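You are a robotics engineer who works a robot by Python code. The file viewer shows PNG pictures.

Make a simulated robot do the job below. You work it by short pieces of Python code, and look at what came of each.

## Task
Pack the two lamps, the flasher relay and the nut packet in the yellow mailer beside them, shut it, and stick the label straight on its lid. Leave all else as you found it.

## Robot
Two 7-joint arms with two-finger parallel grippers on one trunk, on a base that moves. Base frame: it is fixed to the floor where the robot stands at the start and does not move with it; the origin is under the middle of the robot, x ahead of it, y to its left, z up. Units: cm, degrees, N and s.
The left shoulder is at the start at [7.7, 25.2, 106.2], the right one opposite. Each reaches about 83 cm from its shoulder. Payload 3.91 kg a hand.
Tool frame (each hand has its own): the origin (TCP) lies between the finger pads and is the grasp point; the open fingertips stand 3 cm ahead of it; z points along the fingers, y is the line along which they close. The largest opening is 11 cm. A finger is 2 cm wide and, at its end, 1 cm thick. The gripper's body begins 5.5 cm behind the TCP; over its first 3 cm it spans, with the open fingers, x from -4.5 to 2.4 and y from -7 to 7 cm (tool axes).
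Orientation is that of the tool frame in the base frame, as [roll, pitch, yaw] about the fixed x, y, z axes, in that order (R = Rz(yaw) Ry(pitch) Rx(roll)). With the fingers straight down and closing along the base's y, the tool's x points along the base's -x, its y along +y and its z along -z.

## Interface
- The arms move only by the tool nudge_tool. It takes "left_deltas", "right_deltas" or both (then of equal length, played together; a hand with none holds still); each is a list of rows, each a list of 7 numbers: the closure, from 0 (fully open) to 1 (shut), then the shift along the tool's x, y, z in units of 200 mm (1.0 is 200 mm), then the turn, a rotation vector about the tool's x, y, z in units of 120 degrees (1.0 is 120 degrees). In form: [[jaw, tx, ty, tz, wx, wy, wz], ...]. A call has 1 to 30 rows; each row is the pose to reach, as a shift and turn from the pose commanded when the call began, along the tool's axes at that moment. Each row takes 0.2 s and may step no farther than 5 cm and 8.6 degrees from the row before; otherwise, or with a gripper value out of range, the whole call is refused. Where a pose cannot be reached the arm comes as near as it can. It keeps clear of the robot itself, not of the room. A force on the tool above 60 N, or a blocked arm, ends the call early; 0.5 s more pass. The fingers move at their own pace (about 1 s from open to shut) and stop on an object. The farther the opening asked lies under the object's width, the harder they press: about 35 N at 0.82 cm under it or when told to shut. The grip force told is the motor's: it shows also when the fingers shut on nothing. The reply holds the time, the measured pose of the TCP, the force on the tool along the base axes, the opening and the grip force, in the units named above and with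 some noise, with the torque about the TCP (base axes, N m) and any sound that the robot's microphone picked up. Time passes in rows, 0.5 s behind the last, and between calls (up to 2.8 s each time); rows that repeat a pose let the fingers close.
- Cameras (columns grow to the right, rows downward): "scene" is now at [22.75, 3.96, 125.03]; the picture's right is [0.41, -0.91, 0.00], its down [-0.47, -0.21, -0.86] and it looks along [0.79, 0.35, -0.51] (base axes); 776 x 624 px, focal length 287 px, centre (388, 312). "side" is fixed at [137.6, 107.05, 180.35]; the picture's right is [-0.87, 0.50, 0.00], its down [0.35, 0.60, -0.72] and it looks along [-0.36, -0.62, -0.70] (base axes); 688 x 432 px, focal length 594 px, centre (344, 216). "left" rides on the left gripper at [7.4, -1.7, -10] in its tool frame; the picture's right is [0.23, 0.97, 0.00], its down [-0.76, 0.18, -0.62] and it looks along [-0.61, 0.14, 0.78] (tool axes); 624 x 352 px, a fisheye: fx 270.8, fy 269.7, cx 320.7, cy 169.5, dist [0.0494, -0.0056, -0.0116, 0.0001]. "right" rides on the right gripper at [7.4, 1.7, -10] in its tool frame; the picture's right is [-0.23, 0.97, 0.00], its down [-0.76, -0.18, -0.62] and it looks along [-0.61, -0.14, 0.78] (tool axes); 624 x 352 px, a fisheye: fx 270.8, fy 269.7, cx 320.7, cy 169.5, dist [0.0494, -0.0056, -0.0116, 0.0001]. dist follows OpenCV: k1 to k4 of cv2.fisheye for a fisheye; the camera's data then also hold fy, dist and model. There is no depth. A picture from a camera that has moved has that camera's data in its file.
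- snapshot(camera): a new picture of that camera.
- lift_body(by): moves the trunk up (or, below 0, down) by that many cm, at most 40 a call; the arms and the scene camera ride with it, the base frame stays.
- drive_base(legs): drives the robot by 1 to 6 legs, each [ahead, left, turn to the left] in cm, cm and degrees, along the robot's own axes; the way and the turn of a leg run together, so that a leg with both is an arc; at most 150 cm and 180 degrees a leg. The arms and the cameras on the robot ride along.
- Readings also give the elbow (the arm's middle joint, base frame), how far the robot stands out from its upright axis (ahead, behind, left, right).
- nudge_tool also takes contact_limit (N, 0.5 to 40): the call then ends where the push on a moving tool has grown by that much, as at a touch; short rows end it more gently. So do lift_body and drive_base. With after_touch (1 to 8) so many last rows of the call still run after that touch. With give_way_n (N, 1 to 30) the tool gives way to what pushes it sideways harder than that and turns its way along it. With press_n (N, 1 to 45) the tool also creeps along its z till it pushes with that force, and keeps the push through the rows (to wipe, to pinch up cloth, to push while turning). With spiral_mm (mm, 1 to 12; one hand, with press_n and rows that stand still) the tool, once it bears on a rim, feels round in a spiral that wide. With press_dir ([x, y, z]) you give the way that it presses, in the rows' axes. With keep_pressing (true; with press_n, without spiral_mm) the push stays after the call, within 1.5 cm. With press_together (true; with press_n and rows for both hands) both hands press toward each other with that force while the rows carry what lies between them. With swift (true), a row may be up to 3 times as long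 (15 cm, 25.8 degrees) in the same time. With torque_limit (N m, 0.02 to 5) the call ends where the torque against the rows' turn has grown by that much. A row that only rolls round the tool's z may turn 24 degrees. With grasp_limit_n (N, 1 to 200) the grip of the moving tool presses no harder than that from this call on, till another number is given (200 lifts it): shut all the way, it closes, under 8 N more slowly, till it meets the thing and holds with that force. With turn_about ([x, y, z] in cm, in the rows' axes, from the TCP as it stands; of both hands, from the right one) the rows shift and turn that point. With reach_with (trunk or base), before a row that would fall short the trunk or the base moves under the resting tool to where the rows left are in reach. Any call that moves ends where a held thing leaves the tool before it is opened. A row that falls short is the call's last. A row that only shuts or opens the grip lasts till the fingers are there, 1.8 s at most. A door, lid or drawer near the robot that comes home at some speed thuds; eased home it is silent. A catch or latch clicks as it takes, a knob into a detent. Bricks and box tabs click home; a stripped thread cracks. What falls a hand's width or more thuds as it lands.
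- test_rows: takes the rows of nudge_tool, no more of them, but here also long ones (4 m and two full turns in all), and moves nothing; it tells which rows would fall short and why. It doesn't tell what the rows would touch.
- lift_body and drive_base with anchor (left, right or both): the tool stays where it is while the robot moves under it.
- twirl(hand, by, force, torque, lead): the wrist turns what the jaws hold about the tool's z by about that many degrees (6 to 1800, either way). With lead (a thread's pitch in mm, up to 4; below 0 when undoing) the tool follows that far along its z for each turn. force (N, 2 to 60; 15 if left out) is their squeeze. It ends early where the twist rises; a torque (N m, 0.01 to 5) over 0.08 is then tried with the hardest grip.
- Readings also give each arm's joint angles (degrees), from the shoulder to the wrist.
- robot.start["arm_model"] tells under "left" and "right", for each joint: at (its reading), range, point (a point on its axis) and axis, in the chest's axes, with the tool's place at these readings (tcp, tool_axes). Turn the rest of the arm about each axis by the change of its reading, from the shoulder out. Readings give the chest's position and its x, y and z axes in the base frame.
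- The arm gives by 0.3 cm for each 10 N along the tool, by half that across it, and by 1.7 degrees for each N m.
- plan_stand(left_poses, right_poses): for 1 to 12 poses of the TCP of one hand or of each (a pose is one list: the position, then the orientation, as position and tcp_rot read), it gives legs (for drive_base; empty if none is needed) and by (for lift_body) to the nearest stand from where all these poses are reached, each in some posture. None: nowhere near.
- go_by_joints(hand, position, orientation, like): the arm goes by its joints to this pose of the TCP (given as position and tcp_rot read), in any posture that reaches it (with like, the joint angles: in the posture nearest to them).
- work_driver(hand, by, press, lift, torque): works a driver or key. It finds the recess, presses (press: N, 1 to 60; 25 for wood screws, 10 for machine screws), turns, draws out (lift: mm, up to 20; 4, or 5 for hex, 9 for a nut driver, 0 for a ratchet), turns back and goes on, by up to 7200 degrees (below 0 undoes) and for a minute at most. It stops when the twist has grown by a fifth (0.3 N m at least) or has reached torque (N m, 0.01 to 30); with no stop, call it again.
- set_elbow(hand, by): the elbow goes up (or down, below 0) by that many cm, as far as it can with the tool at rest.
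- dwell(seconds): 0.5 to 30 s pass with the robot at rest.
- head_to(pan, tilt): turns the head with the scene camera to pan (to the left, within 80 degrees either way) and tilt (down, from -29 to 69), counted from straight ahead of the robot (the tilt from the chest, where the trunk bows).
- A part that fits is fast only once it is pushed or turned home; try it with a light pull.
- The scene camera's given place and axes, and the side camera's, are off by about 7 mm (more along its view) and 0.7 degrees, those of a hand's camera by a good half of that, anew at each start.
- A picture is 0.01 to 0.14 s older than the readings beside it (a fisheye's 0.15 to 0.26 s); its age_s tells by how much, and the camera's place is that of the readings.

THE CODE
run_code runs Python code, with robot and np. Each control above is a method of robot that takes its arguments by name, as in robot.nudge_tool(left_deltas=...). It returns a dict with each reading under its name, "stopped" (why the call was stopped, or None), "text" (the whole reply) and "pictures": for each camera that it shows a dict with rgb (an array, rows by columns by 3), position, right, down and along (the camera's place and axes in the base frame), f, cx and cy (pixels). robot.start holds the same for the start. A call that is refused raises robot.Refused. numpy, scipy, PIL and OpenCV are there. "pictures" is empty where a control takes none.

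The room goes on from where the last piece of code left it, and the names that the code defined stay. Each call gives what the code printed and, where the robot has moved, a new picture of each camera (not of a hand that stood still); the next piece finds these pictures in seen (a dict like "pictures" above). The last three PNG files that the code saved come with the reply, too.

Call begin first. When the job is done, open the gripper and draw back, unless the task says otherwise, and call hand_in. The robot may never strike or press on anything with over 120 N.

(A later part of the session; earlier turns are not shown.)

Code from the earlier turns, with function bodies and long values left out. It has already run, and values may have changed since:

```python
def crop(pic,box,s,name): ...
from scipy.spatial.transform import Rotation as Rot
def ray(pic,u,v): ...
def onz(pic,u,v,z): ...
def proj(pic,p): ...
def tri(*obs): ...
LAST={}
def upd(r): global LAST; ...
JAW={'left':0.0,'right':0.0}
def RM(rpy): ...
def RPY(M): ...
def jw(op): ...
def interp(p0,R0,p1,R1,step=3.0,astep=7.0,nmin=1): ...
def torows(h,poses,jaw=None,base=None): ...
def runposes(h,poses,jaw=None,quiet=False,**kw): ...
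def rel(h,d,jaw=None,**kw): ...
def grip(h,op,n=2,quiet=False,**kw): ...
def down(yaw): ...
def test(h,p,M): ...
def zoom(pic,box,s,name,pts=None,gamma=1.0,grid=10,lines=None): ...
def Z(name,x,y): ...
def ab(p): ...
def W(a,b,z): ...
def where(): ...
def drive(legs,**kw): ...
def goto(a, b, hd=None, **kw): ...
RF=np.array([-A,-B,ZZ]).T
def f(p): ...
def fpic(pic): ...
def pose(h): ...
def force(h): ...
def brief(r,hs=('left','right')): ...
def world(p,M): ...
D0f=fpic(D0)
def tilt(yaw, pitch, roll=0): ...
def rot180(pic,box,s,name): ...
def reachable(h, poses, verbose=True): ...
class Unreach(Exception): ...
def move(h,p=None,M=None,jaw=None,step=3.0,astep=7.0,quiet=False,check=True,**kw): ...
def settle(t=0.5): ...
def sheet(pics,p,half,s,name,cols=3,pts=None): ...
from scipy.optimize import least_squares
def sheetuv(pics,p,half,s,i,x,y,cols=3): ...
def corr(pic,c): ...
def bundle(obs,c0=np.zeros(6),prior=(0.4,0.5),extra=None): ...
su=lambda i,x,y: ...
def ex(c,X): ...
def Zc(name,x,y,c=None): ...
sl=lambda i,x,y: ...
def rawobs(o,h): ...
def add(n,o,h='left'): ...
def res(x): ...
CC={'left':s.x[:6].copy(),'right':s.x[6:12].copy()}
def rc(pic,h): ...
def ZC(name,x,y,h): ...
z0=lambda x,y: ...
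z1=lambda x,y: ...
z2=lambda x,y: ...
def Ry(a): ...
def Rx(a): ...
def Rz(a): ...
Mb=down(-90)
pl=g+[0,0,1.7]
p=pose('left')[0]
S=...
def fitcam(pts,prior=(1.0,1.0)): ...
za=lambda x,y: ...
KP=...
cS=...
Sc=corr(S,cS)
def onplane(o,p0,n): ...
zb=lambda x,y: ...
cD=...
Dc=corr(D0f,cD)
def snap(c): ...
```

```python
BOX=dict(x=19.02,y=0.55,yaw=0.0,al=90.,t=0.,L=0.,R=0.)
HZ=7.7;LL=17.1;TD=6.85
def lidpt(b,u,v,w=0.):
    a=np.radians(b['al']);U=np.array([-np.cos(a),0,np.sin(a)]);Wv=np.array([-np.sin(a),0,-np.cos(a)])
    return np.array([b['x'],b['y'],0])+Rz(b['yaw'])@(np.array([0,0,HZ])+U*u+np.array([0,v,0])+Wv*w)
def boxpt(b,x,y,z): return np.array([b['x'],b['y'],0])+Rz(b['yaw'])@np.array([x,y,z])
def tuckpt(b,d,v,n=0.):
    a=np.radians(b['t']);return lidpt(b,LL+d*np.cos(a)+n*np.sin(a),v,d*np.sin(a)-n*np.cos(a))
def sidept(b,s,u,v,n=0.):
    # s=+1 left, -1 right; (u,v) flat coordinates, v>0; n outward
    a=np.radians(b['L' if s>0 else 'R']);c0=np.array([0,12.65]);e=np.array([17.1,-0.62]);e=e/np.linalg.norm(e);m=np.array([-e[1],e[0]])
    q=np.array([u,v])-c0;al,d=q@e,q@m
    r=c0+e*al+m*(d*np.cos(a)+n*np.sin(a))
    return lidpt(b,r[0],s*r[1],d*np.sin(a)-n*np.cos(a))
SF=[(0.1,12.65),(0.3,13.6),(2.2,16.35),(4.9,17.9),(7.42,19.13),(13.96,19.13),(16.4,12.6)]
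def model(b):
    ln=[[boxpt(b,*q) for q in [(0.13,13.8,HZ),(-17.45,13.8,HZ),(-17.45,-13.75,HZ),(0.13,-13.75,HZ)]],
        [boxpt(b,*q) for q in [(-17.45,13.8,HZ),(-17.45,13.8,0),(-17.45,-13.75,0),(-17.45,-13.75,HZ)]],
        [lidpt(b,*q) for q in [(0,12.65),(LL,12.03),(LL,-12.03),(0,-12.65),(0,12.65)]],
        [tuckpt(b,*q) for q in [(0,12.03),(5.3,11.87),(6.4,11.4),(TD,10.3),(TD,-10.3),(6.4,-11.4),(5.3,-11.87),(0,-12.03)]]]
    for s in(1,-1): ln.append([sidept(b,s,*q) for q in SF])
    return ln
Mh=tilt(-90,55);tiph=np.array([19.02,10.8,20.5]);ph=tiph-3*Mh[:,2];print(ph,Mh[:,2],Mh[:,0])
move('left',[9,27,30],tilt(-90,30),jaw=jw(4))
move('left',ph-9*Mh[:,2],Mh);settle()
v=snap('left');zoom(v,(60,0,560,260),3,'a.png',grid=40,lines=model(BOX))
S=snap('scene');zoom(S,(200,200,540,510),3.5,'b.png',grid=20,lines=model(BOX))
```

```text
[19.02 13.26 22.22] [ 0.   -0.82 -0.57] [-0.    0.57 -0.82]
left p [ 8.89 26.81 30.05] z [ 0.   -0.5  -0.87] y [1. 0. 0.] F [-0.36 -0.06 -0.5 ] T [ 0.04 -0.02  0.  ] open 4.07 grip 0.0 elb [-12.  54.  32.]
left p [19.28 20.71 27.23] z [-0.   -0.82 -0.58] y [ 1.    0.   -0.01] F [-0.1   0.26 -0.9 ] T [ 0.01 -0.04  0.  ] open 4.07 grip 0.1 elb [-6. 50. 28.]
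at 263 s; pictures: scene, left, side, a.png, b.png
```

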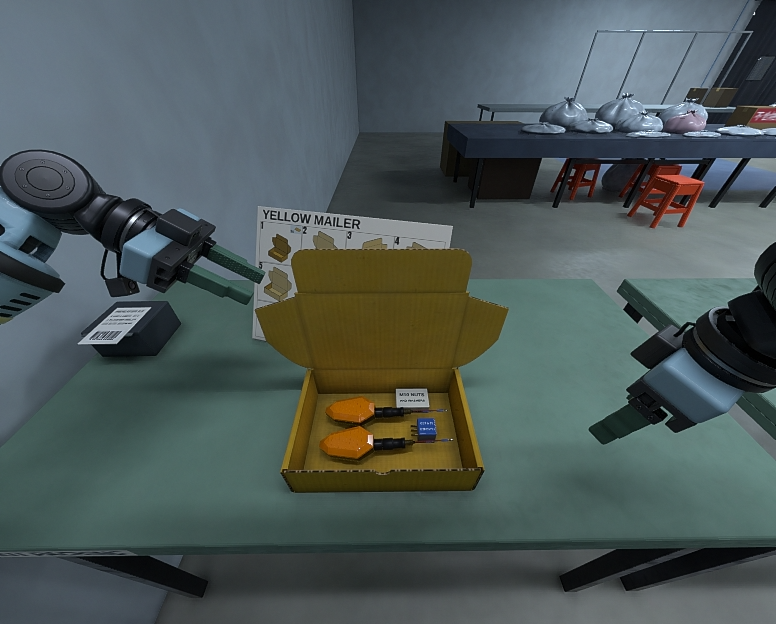

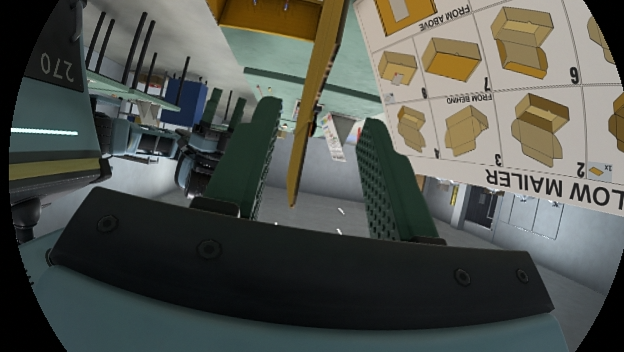

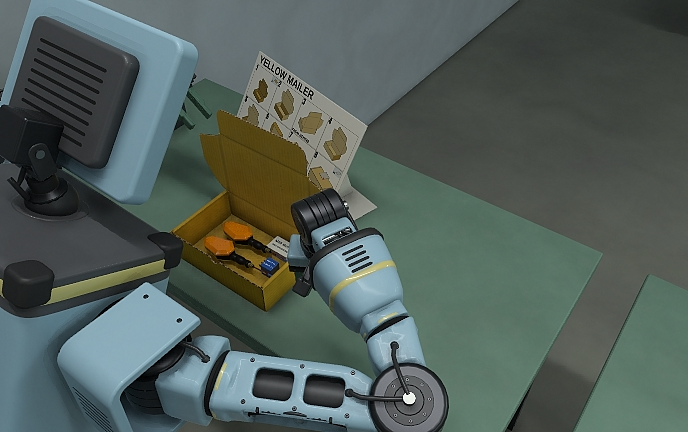

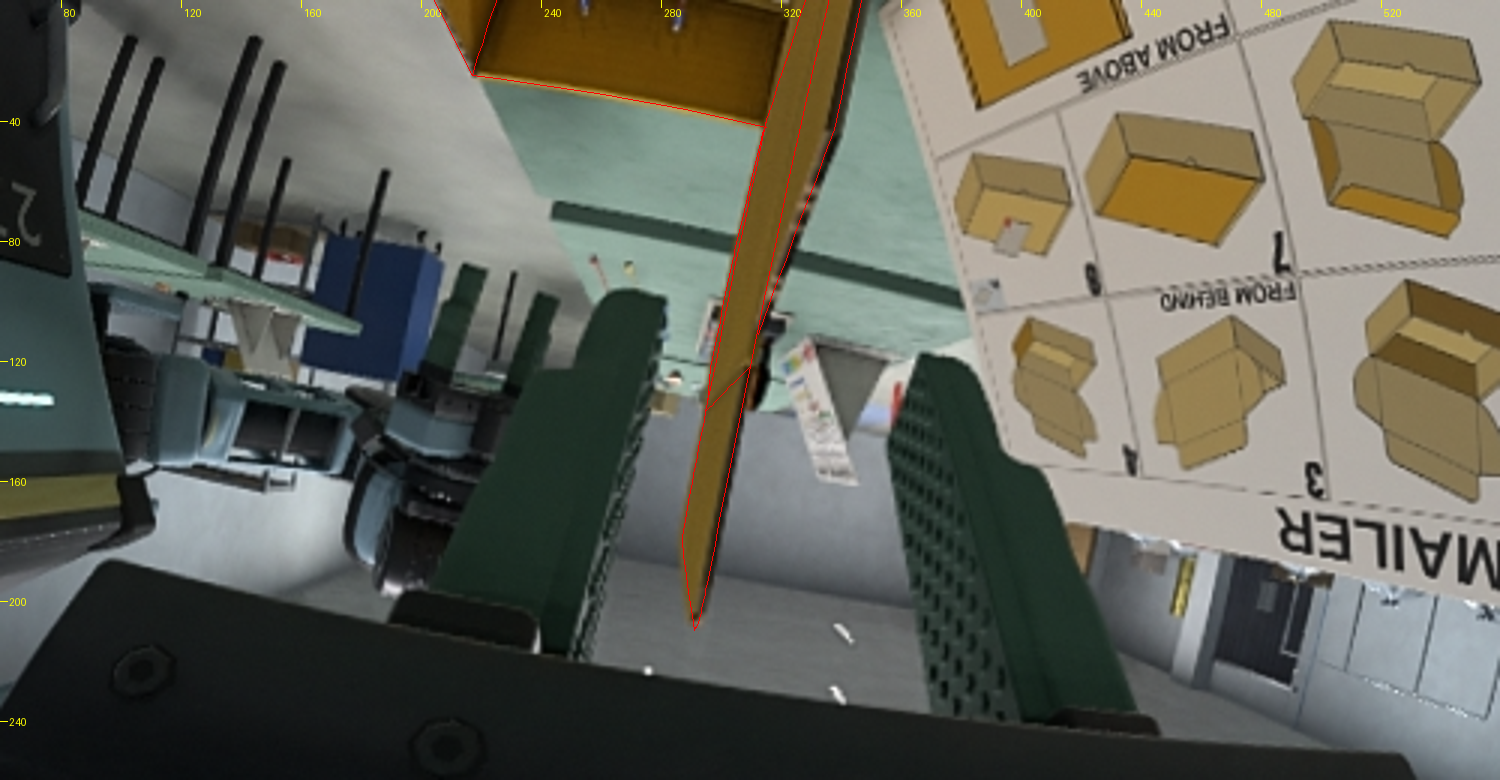

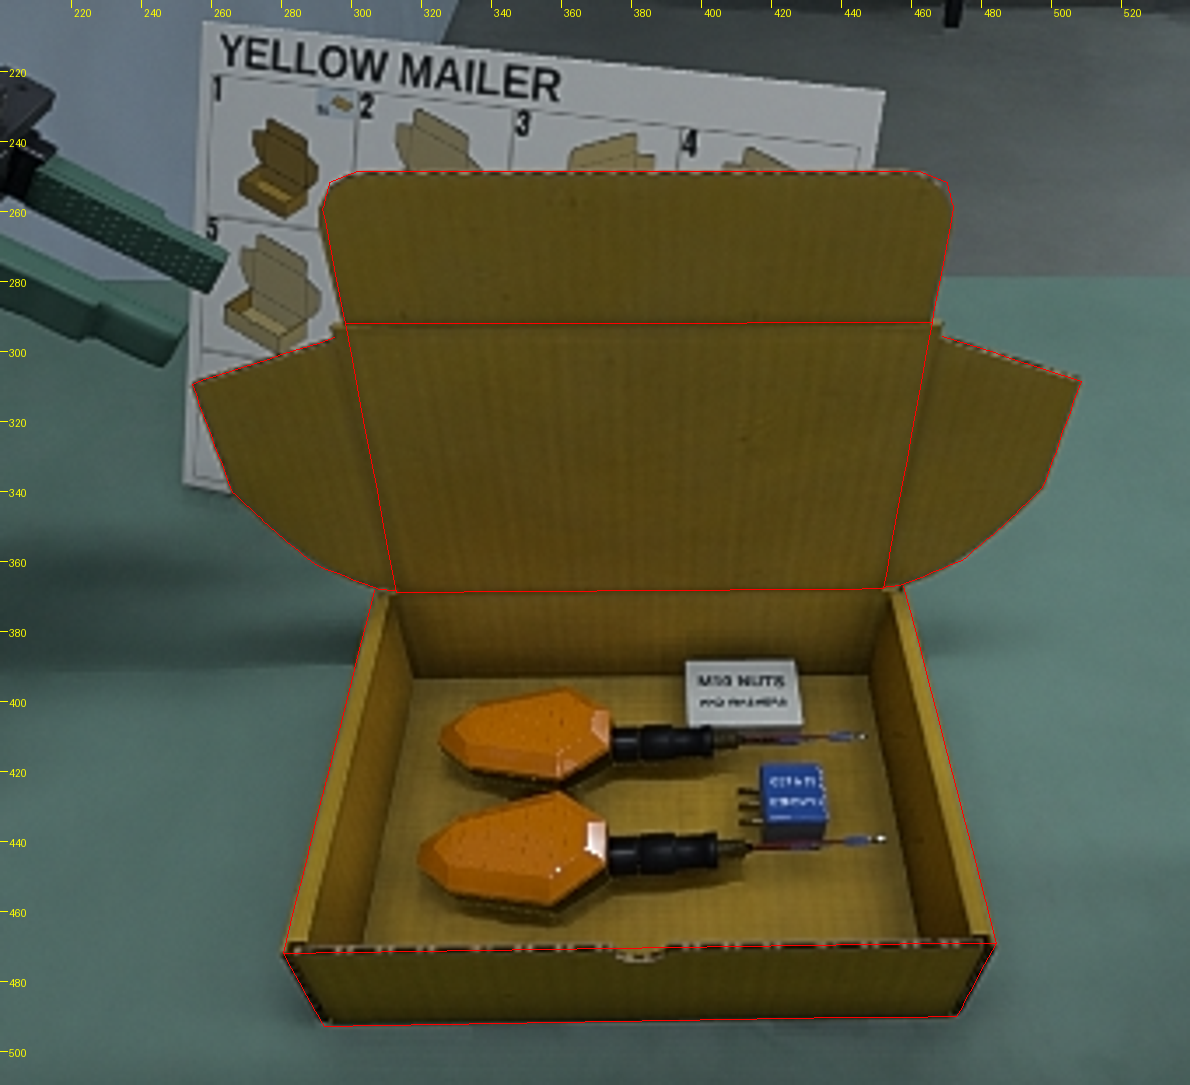

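```python
def fix(h,p,M,tol=0.12,n=2):
    for _ in range(n):
        q,N=pose(h)
        if np.linalg.norm(q-p)<tol and np.degrees(Rot.from_matrix(N.T@M).magnitude())<0.4: break
        move(h,p,M,quiet=True,check=False)
move('left',ph,Mh,step=1.2,contact_limit=3)
fix('left',ph,Mh)
grip('left',0,n=3,grasp_limit_n=30)
JAW['right']=1.0
move('right',[8,-14,38],tilt(10,10),grasp_limit_n=20)
move('right',[21,0,38],tilt(0,10));settle();brief(LAST)
```

```text
left p [18.9  13.13 22.21] z [-0.   -0.82 -0.57] y [ 1. -0.  0.] F [-0.18  0.08 -0.5 ] T [-0.01  0.02  0.  ] open 4.07 grip 0.0 elb [-5. 47. 25.]
left p [19.09 13.15 22.16] z [ 0.   -0.82 -0.58] y [ 1.    0.01 -0.01] F [-0.41  0.3  -0.3 ] T [-0.01  0.02 -0.05] open 0.26 grip 35.1 elb [-4. 47. 25.]
right p [  8.11 -13.79  38.06] z [ 0.17  0.03 -0.99] y [-0.17  0.98 -0.  ] F [-0.73 -0.66 -0.1 ] T [0.03 0.01 0.  ] open 3.32 grip 0.1 elb [ -4. -41.  46.]
right p [20.81 -0.12 37.91] z [ 0.18 -0.   -0.98] y [ 0.  1. -0.] F [ 0.28 -1.33 -0.2 ] T [0.03 0.02 0.03] open 0.07 grip 0.0 elb [  0. -24.  47.]
left p [19.14 13.17 22.16] z [ 0.01 -0.82 -0.58] y [1.   0.01 0.  ] F [-0.11 -0.72 -1.1 ] T [-0.32 -0.12  0.05] open 0.26 grip 35.2 elb [-4. 47. 25.]
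right p [20.77 -0.1  37.94] z [ 0.18 -0.   -0.98] y [-0.  1. -0.] F [ 0.05 -0.13 -0.2 ] T [-0.03  0.    0.02] open 0.07 grip 0.0 elb [  0. -24.  47.]
at 275 s; pictures: scene, right, left, side
```

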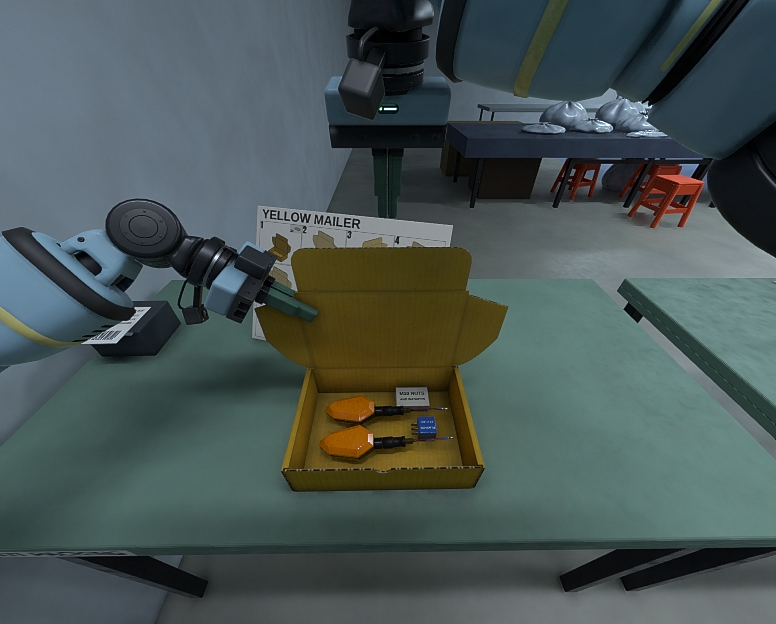

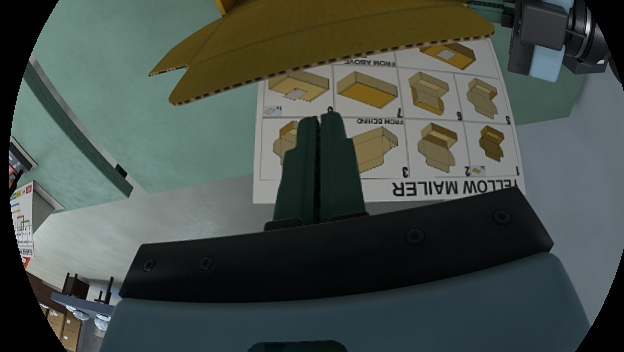

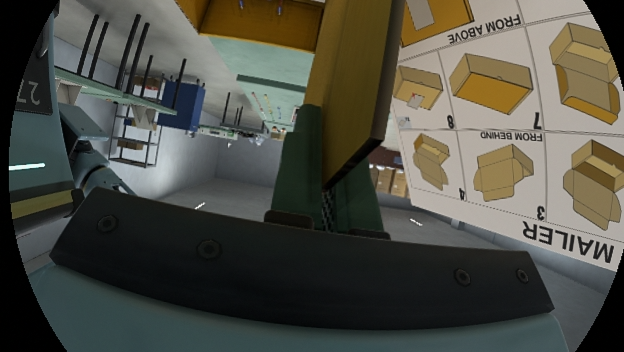

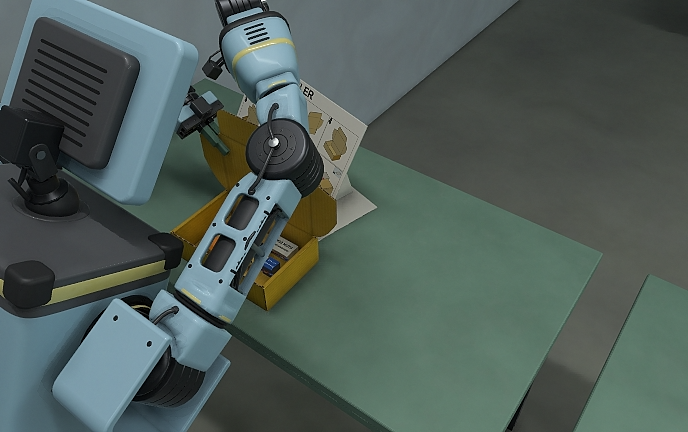

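```python
Mv=down(0)
def tucktip(b,phi,rho=4.5,v=0.):
    bb=dict(b,t=phi);n=tuckpt(bb,rho,v,1)-tuckpt(bb,rho,v,0)
    return tuckpt(bb,rho,v,0.15+abs(n[0]))
move('right',tucktip(BOX,0)+[0.8,0,3],Mv,step=1.5,contact_limit=3)
grip('left',1.5,quiet=True);fix('left',ph,Mh);grip('left',0,n=3,grasp_limit_n=30)
def avgF(t=0.6):
    settle(t);return force('left'),force('right'),RF.T@np.array(LAST['left_wrist_torque']),RF.T@np.array(LAST['right_wrist_torque'])
print(avgF())
for a0,a1 in[(0,20),(20,45),(45,70),(70,90)]:
    ps=[(tucktip(BOX,a)+[0,0,3],Mv) for a in np.linspace(a0,a1,6)]
    r=runposes('right',ps,quiet=True,contact_limit=12)
    print(a1,r['stopped'],pose('right')[0],*avgF())
    if r['stopped']:break
S=snap('scene');zoom(S,(200,200,540,510),3.5,'b.png',grid=20,lines=model(dict(BOX,t=90)))
```

```text
right p [21.1   0.57 32.39] z [-0.    0.01 -1.  ] y [-0.    1.    0.01] F [ 0.32 -0.26 -0.6 ] T [ 0.03  0.01 -0.03] open 0.07 grip 0.0 elb [  2. -22.  43.]
left p [19.14 13.3  22.28] z [ 0.   -0.82 -0.57] y [1. 0. 0.] F [-0.35 -0.28  0.1 ] T [ 0.02 -0.02  0.11] open 0.28 grip 34.4 elb [-5. 47. 25.]
(array([ 0.11, -0.49,  0.7 ]), array([0.44, 0.24, 0.6 ]), array([-0.03, -0.01,  0.09]), array([ 0.  , -0.01, -0.03]))
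20 None [18.66  0.58 32.43] [-3.54  0.17 -0.3 ] [4.34 0.13 1.2 ] [-0.01 -0.3  -0.22] [ 0.01 -0.09  0.  ]
45 None [16.35  0.56 31.75] [-4.35 -0.89 -0.1 ] [4.96 0.29 3.8 ] [-0.03 -0.4  -0.34] [-0.02 -0.11 -0.01]
70 None [14.93  0.58 29.82] [-3.08 -0.26 -0.2 ] [ 2.15 -0.09  4.1 ] [-0.07 -0.34 -0.41] [-0.02 -0.06 -0.01]
90 None [14.45  0.56 27.97] [-3.18  0.01 -0.8 ] [ 3.27 -0.05  4.  ] [-0.02 -0.38 -0.4 ] [ 0.   -0.02  0.02]
at 290 s; pictures: scene, right, side, b.png
```

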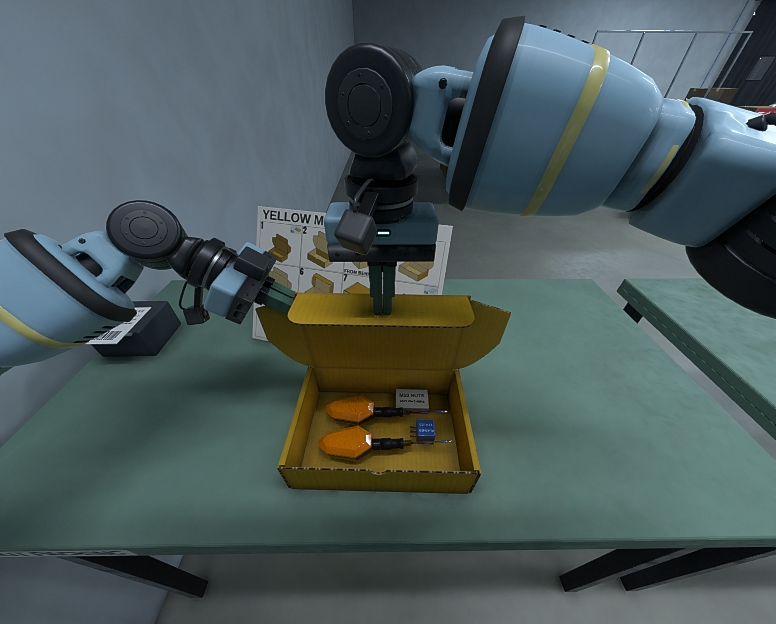

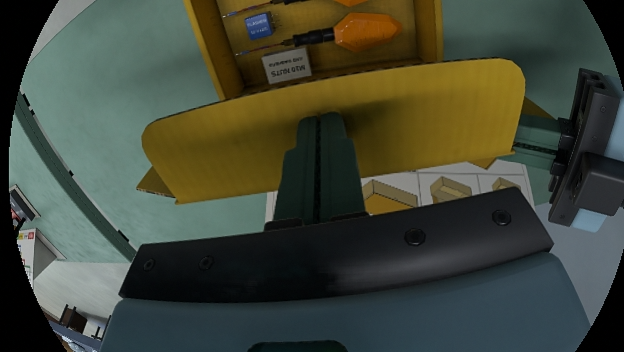

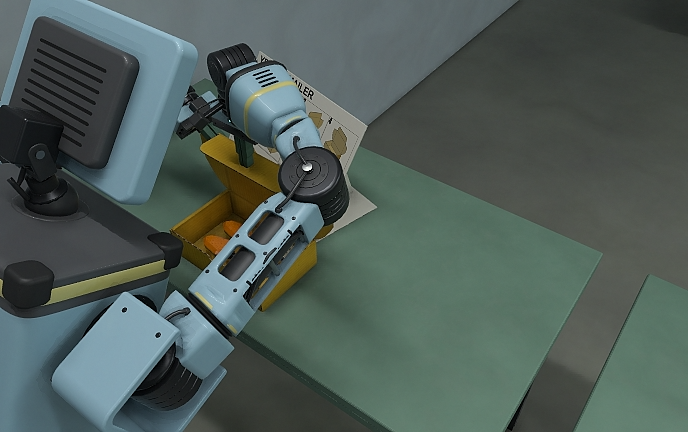

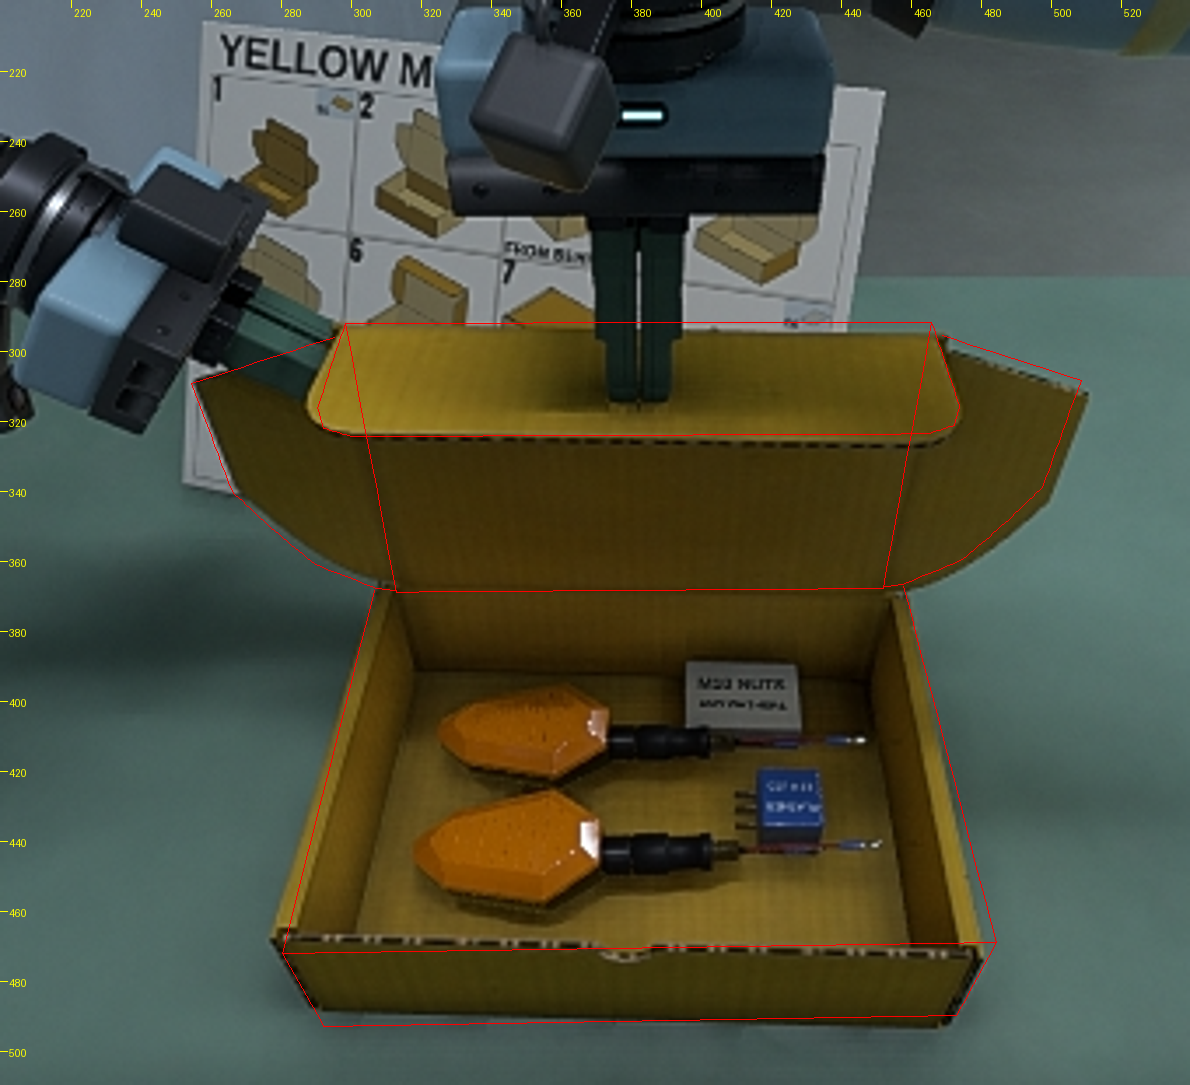

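```python
for a0,a1 in[(90,80),(80,70),(70,60),(60,45)]:
    ps=[(tucktip(BOX,a)+[0,0,3],Mv) for a in np.linspace(a0,a1,3)]
    r=runposes('right',ps,quiet=True)
    print(a1,r['stopped'],pose('right')[0],*avgF())
move('right',[14,0,36],Mv)
settle(1.0)
def show(b=None,cams=('scene',),gamma=0.8):
    out={}
    for c in cams:
        v=snap(c);out[c]=v
        if c=='scene': zoom(v,(200,200,560,520),3.5,'scene.png',grid=20,lines=model(b) if b else None,gamma=gamma)
        elif c=='side': zoom(v,(150,90,360,320),4.5,'side.png',grid=20,lines=model(b) if b else None,gamma=gamma)
        else: zoom(v,(0,0,624,270),2.5,c+'.png',grid=40,lines=model(b) if b else None,gamma=gamma)
    return out
V=show(dict(BOX,t=60),('scene','right','left'))
```

```text
80 None [14.62  0.57 28.73] [-1.83 -1.15 -0.6 ] [1.21 0.   2.7 ] [-0.05 -0.23 -0.36] [-0.03 -0.02 -0.01]
70 None [15.09  0.46 29.9 ] [ 0.39  1.58 -1.  ] [ 1.57 -0.16  1.1 ] [-0.21 -0.13 -0.3 ] [0.   0.01 0.04]
60 None [15.31  0.56 30.32] [-0.31 -0.19 -0.2 ] [ 0.57 -0.92  0.4 ] [-0.02 -0.05 -0.25] [-0.02 -0.04 -0.01]
45 None [16.41  0.56 31.73] [-0.18  0.08 -1.  ] [ 0.05 -0.13  0.8 ] [-0.    0.07 -0.21] [ 0.03  0.01 -0.03]
right p [14.09 -0.03 36.11] z [-0. -0. -1.] y [-0.  1. -0.] F [ 0.95 -0.32  0.6 ] T [-0.02  0.03 -0.02] open 0.07 grip 0.2 elb [  1. -26.  46.]
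at 298 s; pictures: scene, right, side, scene.png, right.png, left.png
```

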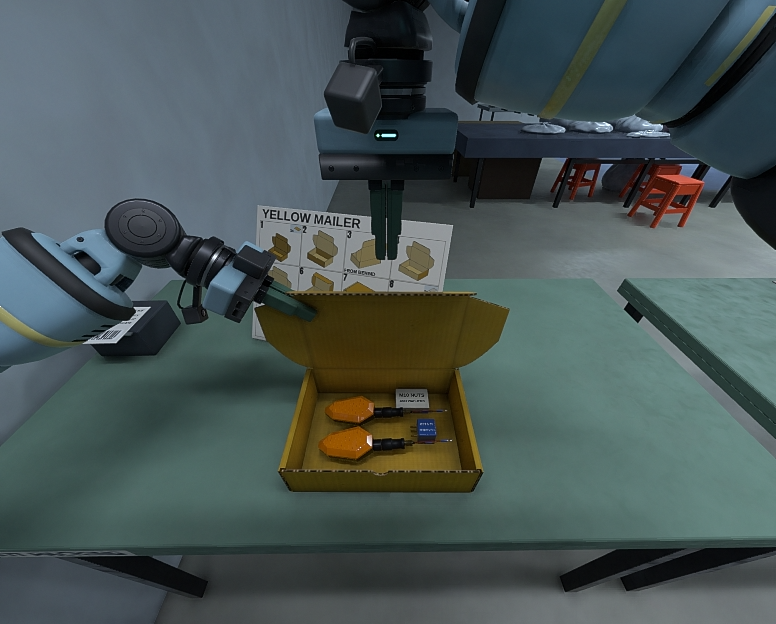

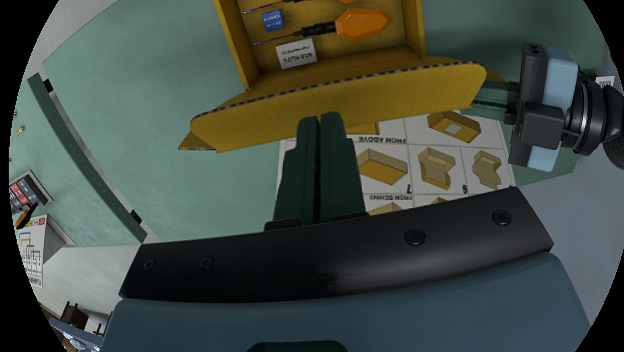

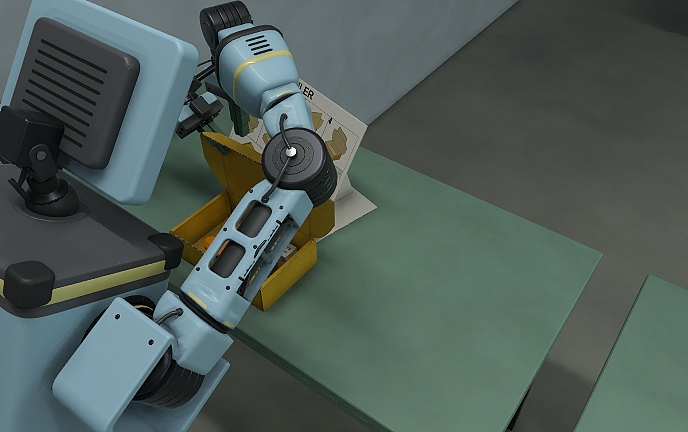

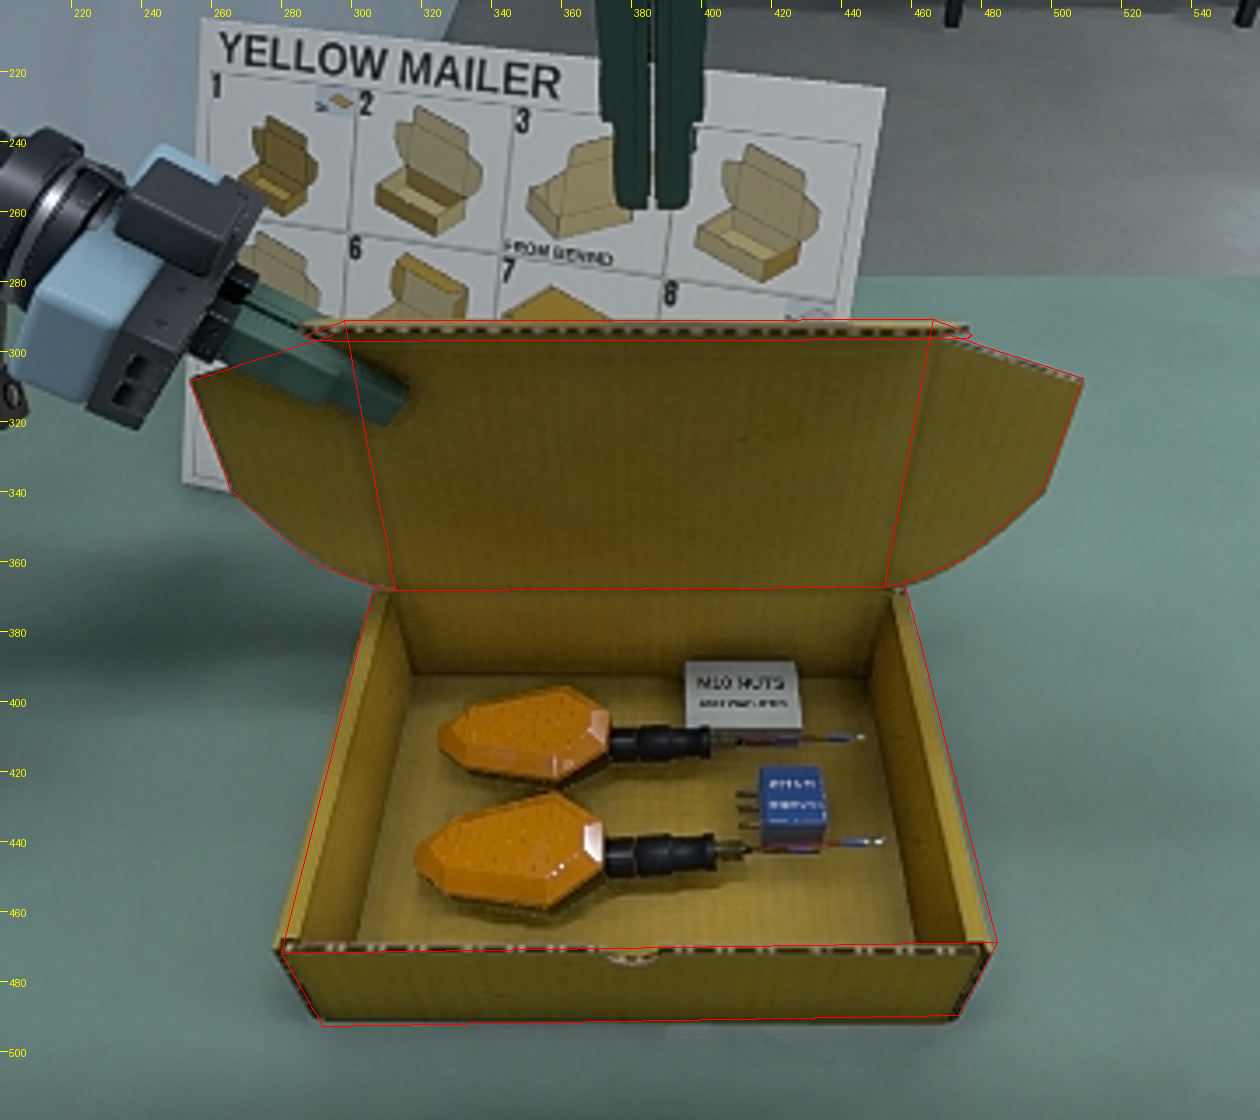

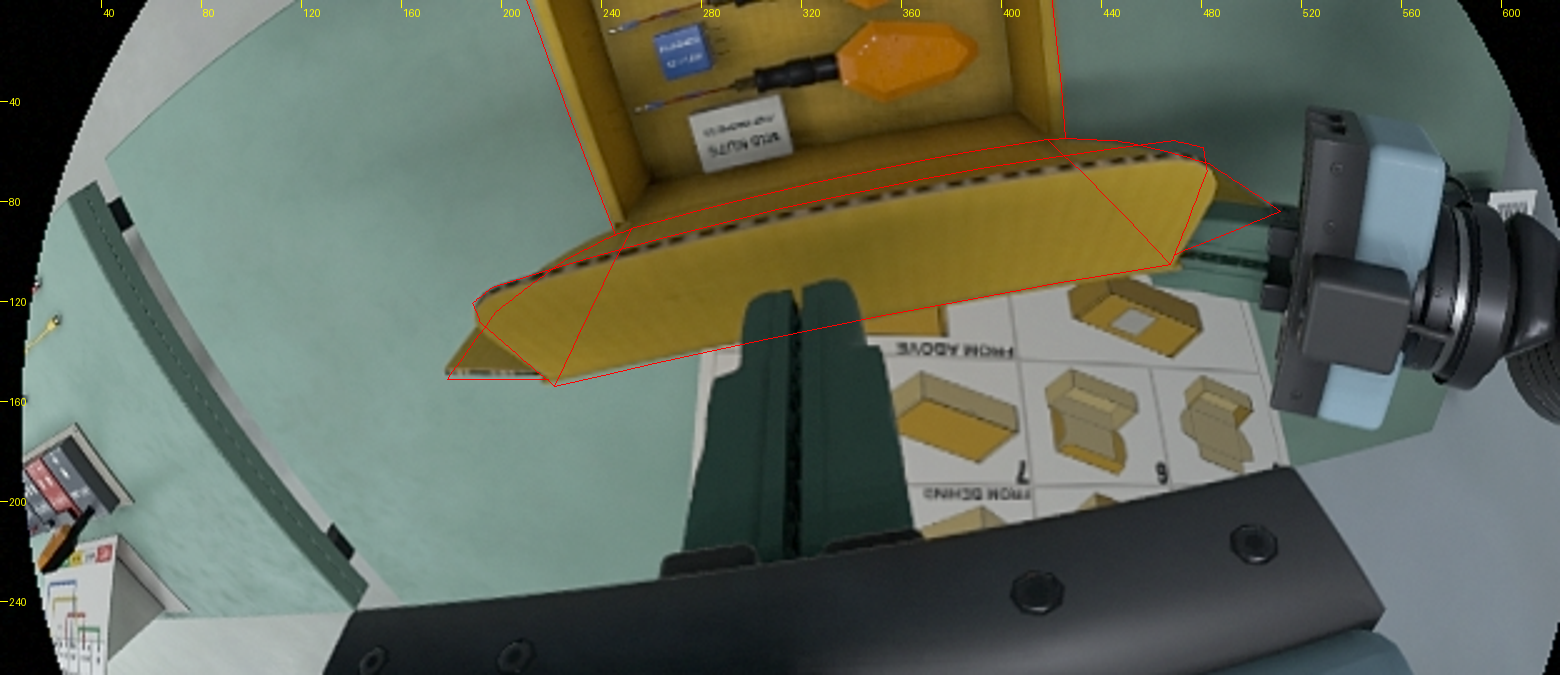

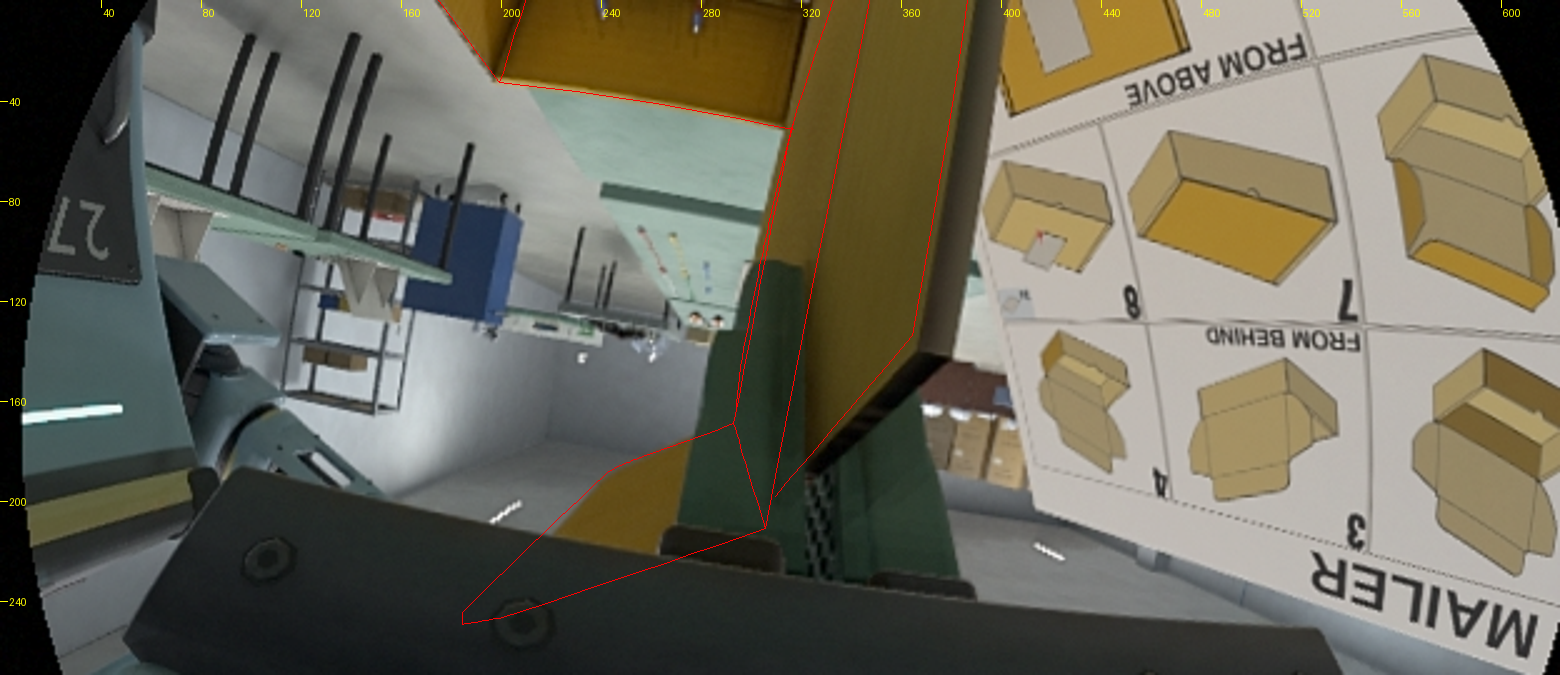

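```python
FEAT=dict(FLt=lambda b:boxpt(b,-17.45,13.8,HZ),FRt=lambda b:boxpt(b,-17.45,-13.75,HZ),FLb=lambda b:boxpt(b,-17.45,13.8,0),FRb=lambda b:boxpt(b,-17.45,-13.75,0),
 BLt=lambda b:boxpt(b,0.13,13.8,HZ),BRt=lambda b:boxpt(b,0.13,-13.75,HZ),BLb=lambda b:boxpt(b,0.13,13.8,0),BRb=lambda b:boxpt(b,0.13,-13.75,0),
 fLt=lambda b:sidept(b,1,13.96,19.13),fRt=lambda b:sidept(b,-1,13.96,19.13),fLm=lambda b:sidept(b,1,7.42,19.13),fRm=lambda b:sidept(b,-1,7.42,19.13),
 lidL=lambda b:lidpt(b,LL,12.5),lidR=lambda b:lidpt(b,LL,-12.5))
EDGE=dict(tuck=lambda b:(tuckpt(b,TD,-10),tuckpt(b,TD,10)),crease=lambda b:(lidpt(b,LL,-12),lidpt(b,LL,12)),front=lambda b:(boxpt(b,-17.3,-13,HZ),boxpt(b,-17.3,13,HZ)),frontb=lambda b:(boxpt(b,-17.45,-13,0),boxpt(b,-17.45,13,0)))
def fitbox(b,free,obs):
    def r(x):
        bb=dict(b,**dict(zip(free,x)));out=[]
        for n,(pic,u,v) in obs:
            if n in FEAT: out+=list(proj(pic,FEAT[n](bb))-[u,v])
            else:
                p,q=EDGE[n](bb);o,d=ray(pic,u,v);nn=np.cross(p-o,q-o);out.append(d@nn/np.linalg.norm(nn)*pic['f'])
        return np.array(out)
    s=least_squares(r,[b[k] for k in free],loss='soft_l1');bb=dict(b,**{k:float(v) for k,v in zip(free,s.x)})
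    print({k:round(v,2) for k,v in bb.items()},'rms %.2f'%np.sqrt(np.mean(s.fun**2)));return bb
zs=lambda x,y:Z('scene.png',x,y);zr=lambda x,y:Z('right.png',x,y);zl=lambda x,y:Z('left.png',x,y);zd=lambda x,y:Z('side.png',x,y)
BOX=fitbox(dict(BOX,t=55.),['x','y','yaw','al','t'],[('FLt',zs(274,945)),('FRt',zs(993,950)),('FLb',zs(318,1019)),('FRb',zs(958,1022)),('fRt',zs(1081,381)),('fLt',zs(191,382)),('fRt',zr(445,373)),('BLt',zr(1063,137)),('lidR',zr(545,381)),('lidL',zr(1180,268)),('tuck',zr(800,209)),('tuck',zr(1100,163)),('tuck',zs(640,331))])
def fork(b,s,phi,d=2.0,u=11.1,beta=25,back=0.):
    bb=dict(b,L=phi,R=phi);vc=12.65-0.62*u/17.1
    tip=sidept(bb,s,u,vc+d);m=sidept(bb,s,u+0.036,vc+d+1)-tip;e=sidept(bb,s,u+1,vc+d-0.036)-tip
    m/=np.linalg.norm(m);e/=np.linalg.norm(e);be=np.radians(beta)
    z=-m*np.cos(be)-e*np.sin(be);x=m*np.sin(be)-e*np.cos(be);y=np.cross(z,x)
    M=Rot.from_matrix(np.array([x,y,z]).T).as_matrix()
    return tip-(3+back)*z,M
def chain(h,way,step=3,astep=7):
    ps=[];p0,R0=pose(h)
    for p,M in way:
        p=np.array(p,float);ps+=interp(p0,R0,p,M,step,astep);p0,R0=p,M
    return ps
way=[([8,-16,36],tilt(20,10)),([13,-28,28],tilt(65,40)),fork(BOX,-1,0,back=8)]
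print(way[-1])
print(reachable('right',chain('right',way+[fork(BOX,-1,0)]+[fork(BOX,-1,a) for a in range(10,105,10)])))
```

```text
{'x': 19.0, 'y': 0.56, 'yaw': -0.9, 'al': 89.95, 't': 57.4, 'L': 0.0, 'R': 0.0} rms 0.88
(array([ 18.6 , -23.48,  23.8 ]), array([[-0.01, -1.  ,  0.01],
       [-0.45,  0.02,  0.89],
       [-0.89, -0.  , -0.45]]))
True
at 298 s; pictures: scene, side
```

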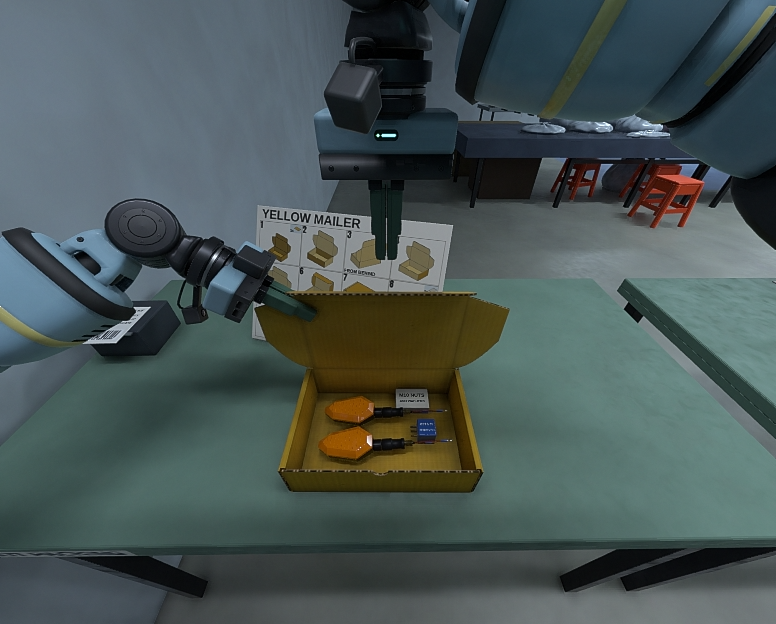

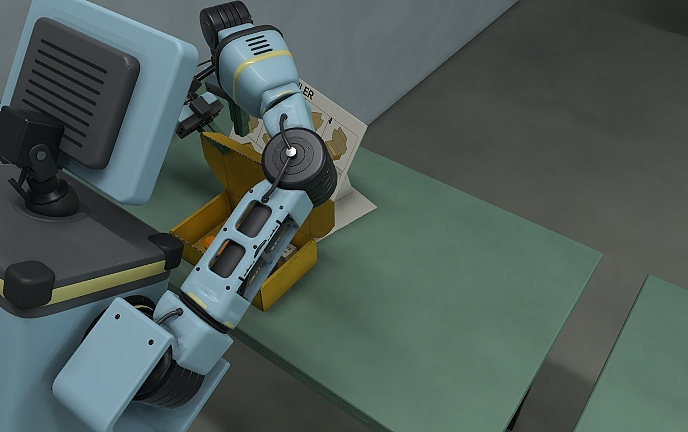

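```python
runposes('right',chain('right',way),jaw=jw(3.5));fix('right',*way[-1]);settle();brief(LAST)
V=show(BOX,('scene','right'))
```

```text
right p [ 18.4  -23.44  23.92] z [ 0.02  0.89 -0.45] y [-1.    0.02 -0.01] F [-0.33  0.48 -0.3 ] T [-0.02  0.02 -0.03] open 3.48 grip 0.2 elb [-10. -52.  27.]
left p [19.03 13.39 22.31] z [-0.   -0.82 -0.57] y [ 1. -0.  0.] F [ 0.15  0.81 -0.5 ] T [ 0.01  0.02 -0.08] open 0.24 grip 35.3 elb [-5. 47. 25.]
right p [ 18.68 -23.57  23.83] z [ 0.02  0.89 -0.46] y [-1.    0.02 -0.  ] F [0.04 0.09 0.2 ] T [-0.01 -0.    0.  ] open 3.48 grip 0.0 elb [-10. -52.  26.]
at 304 s; pictures: scene, right, side, scene.png, right.png
```

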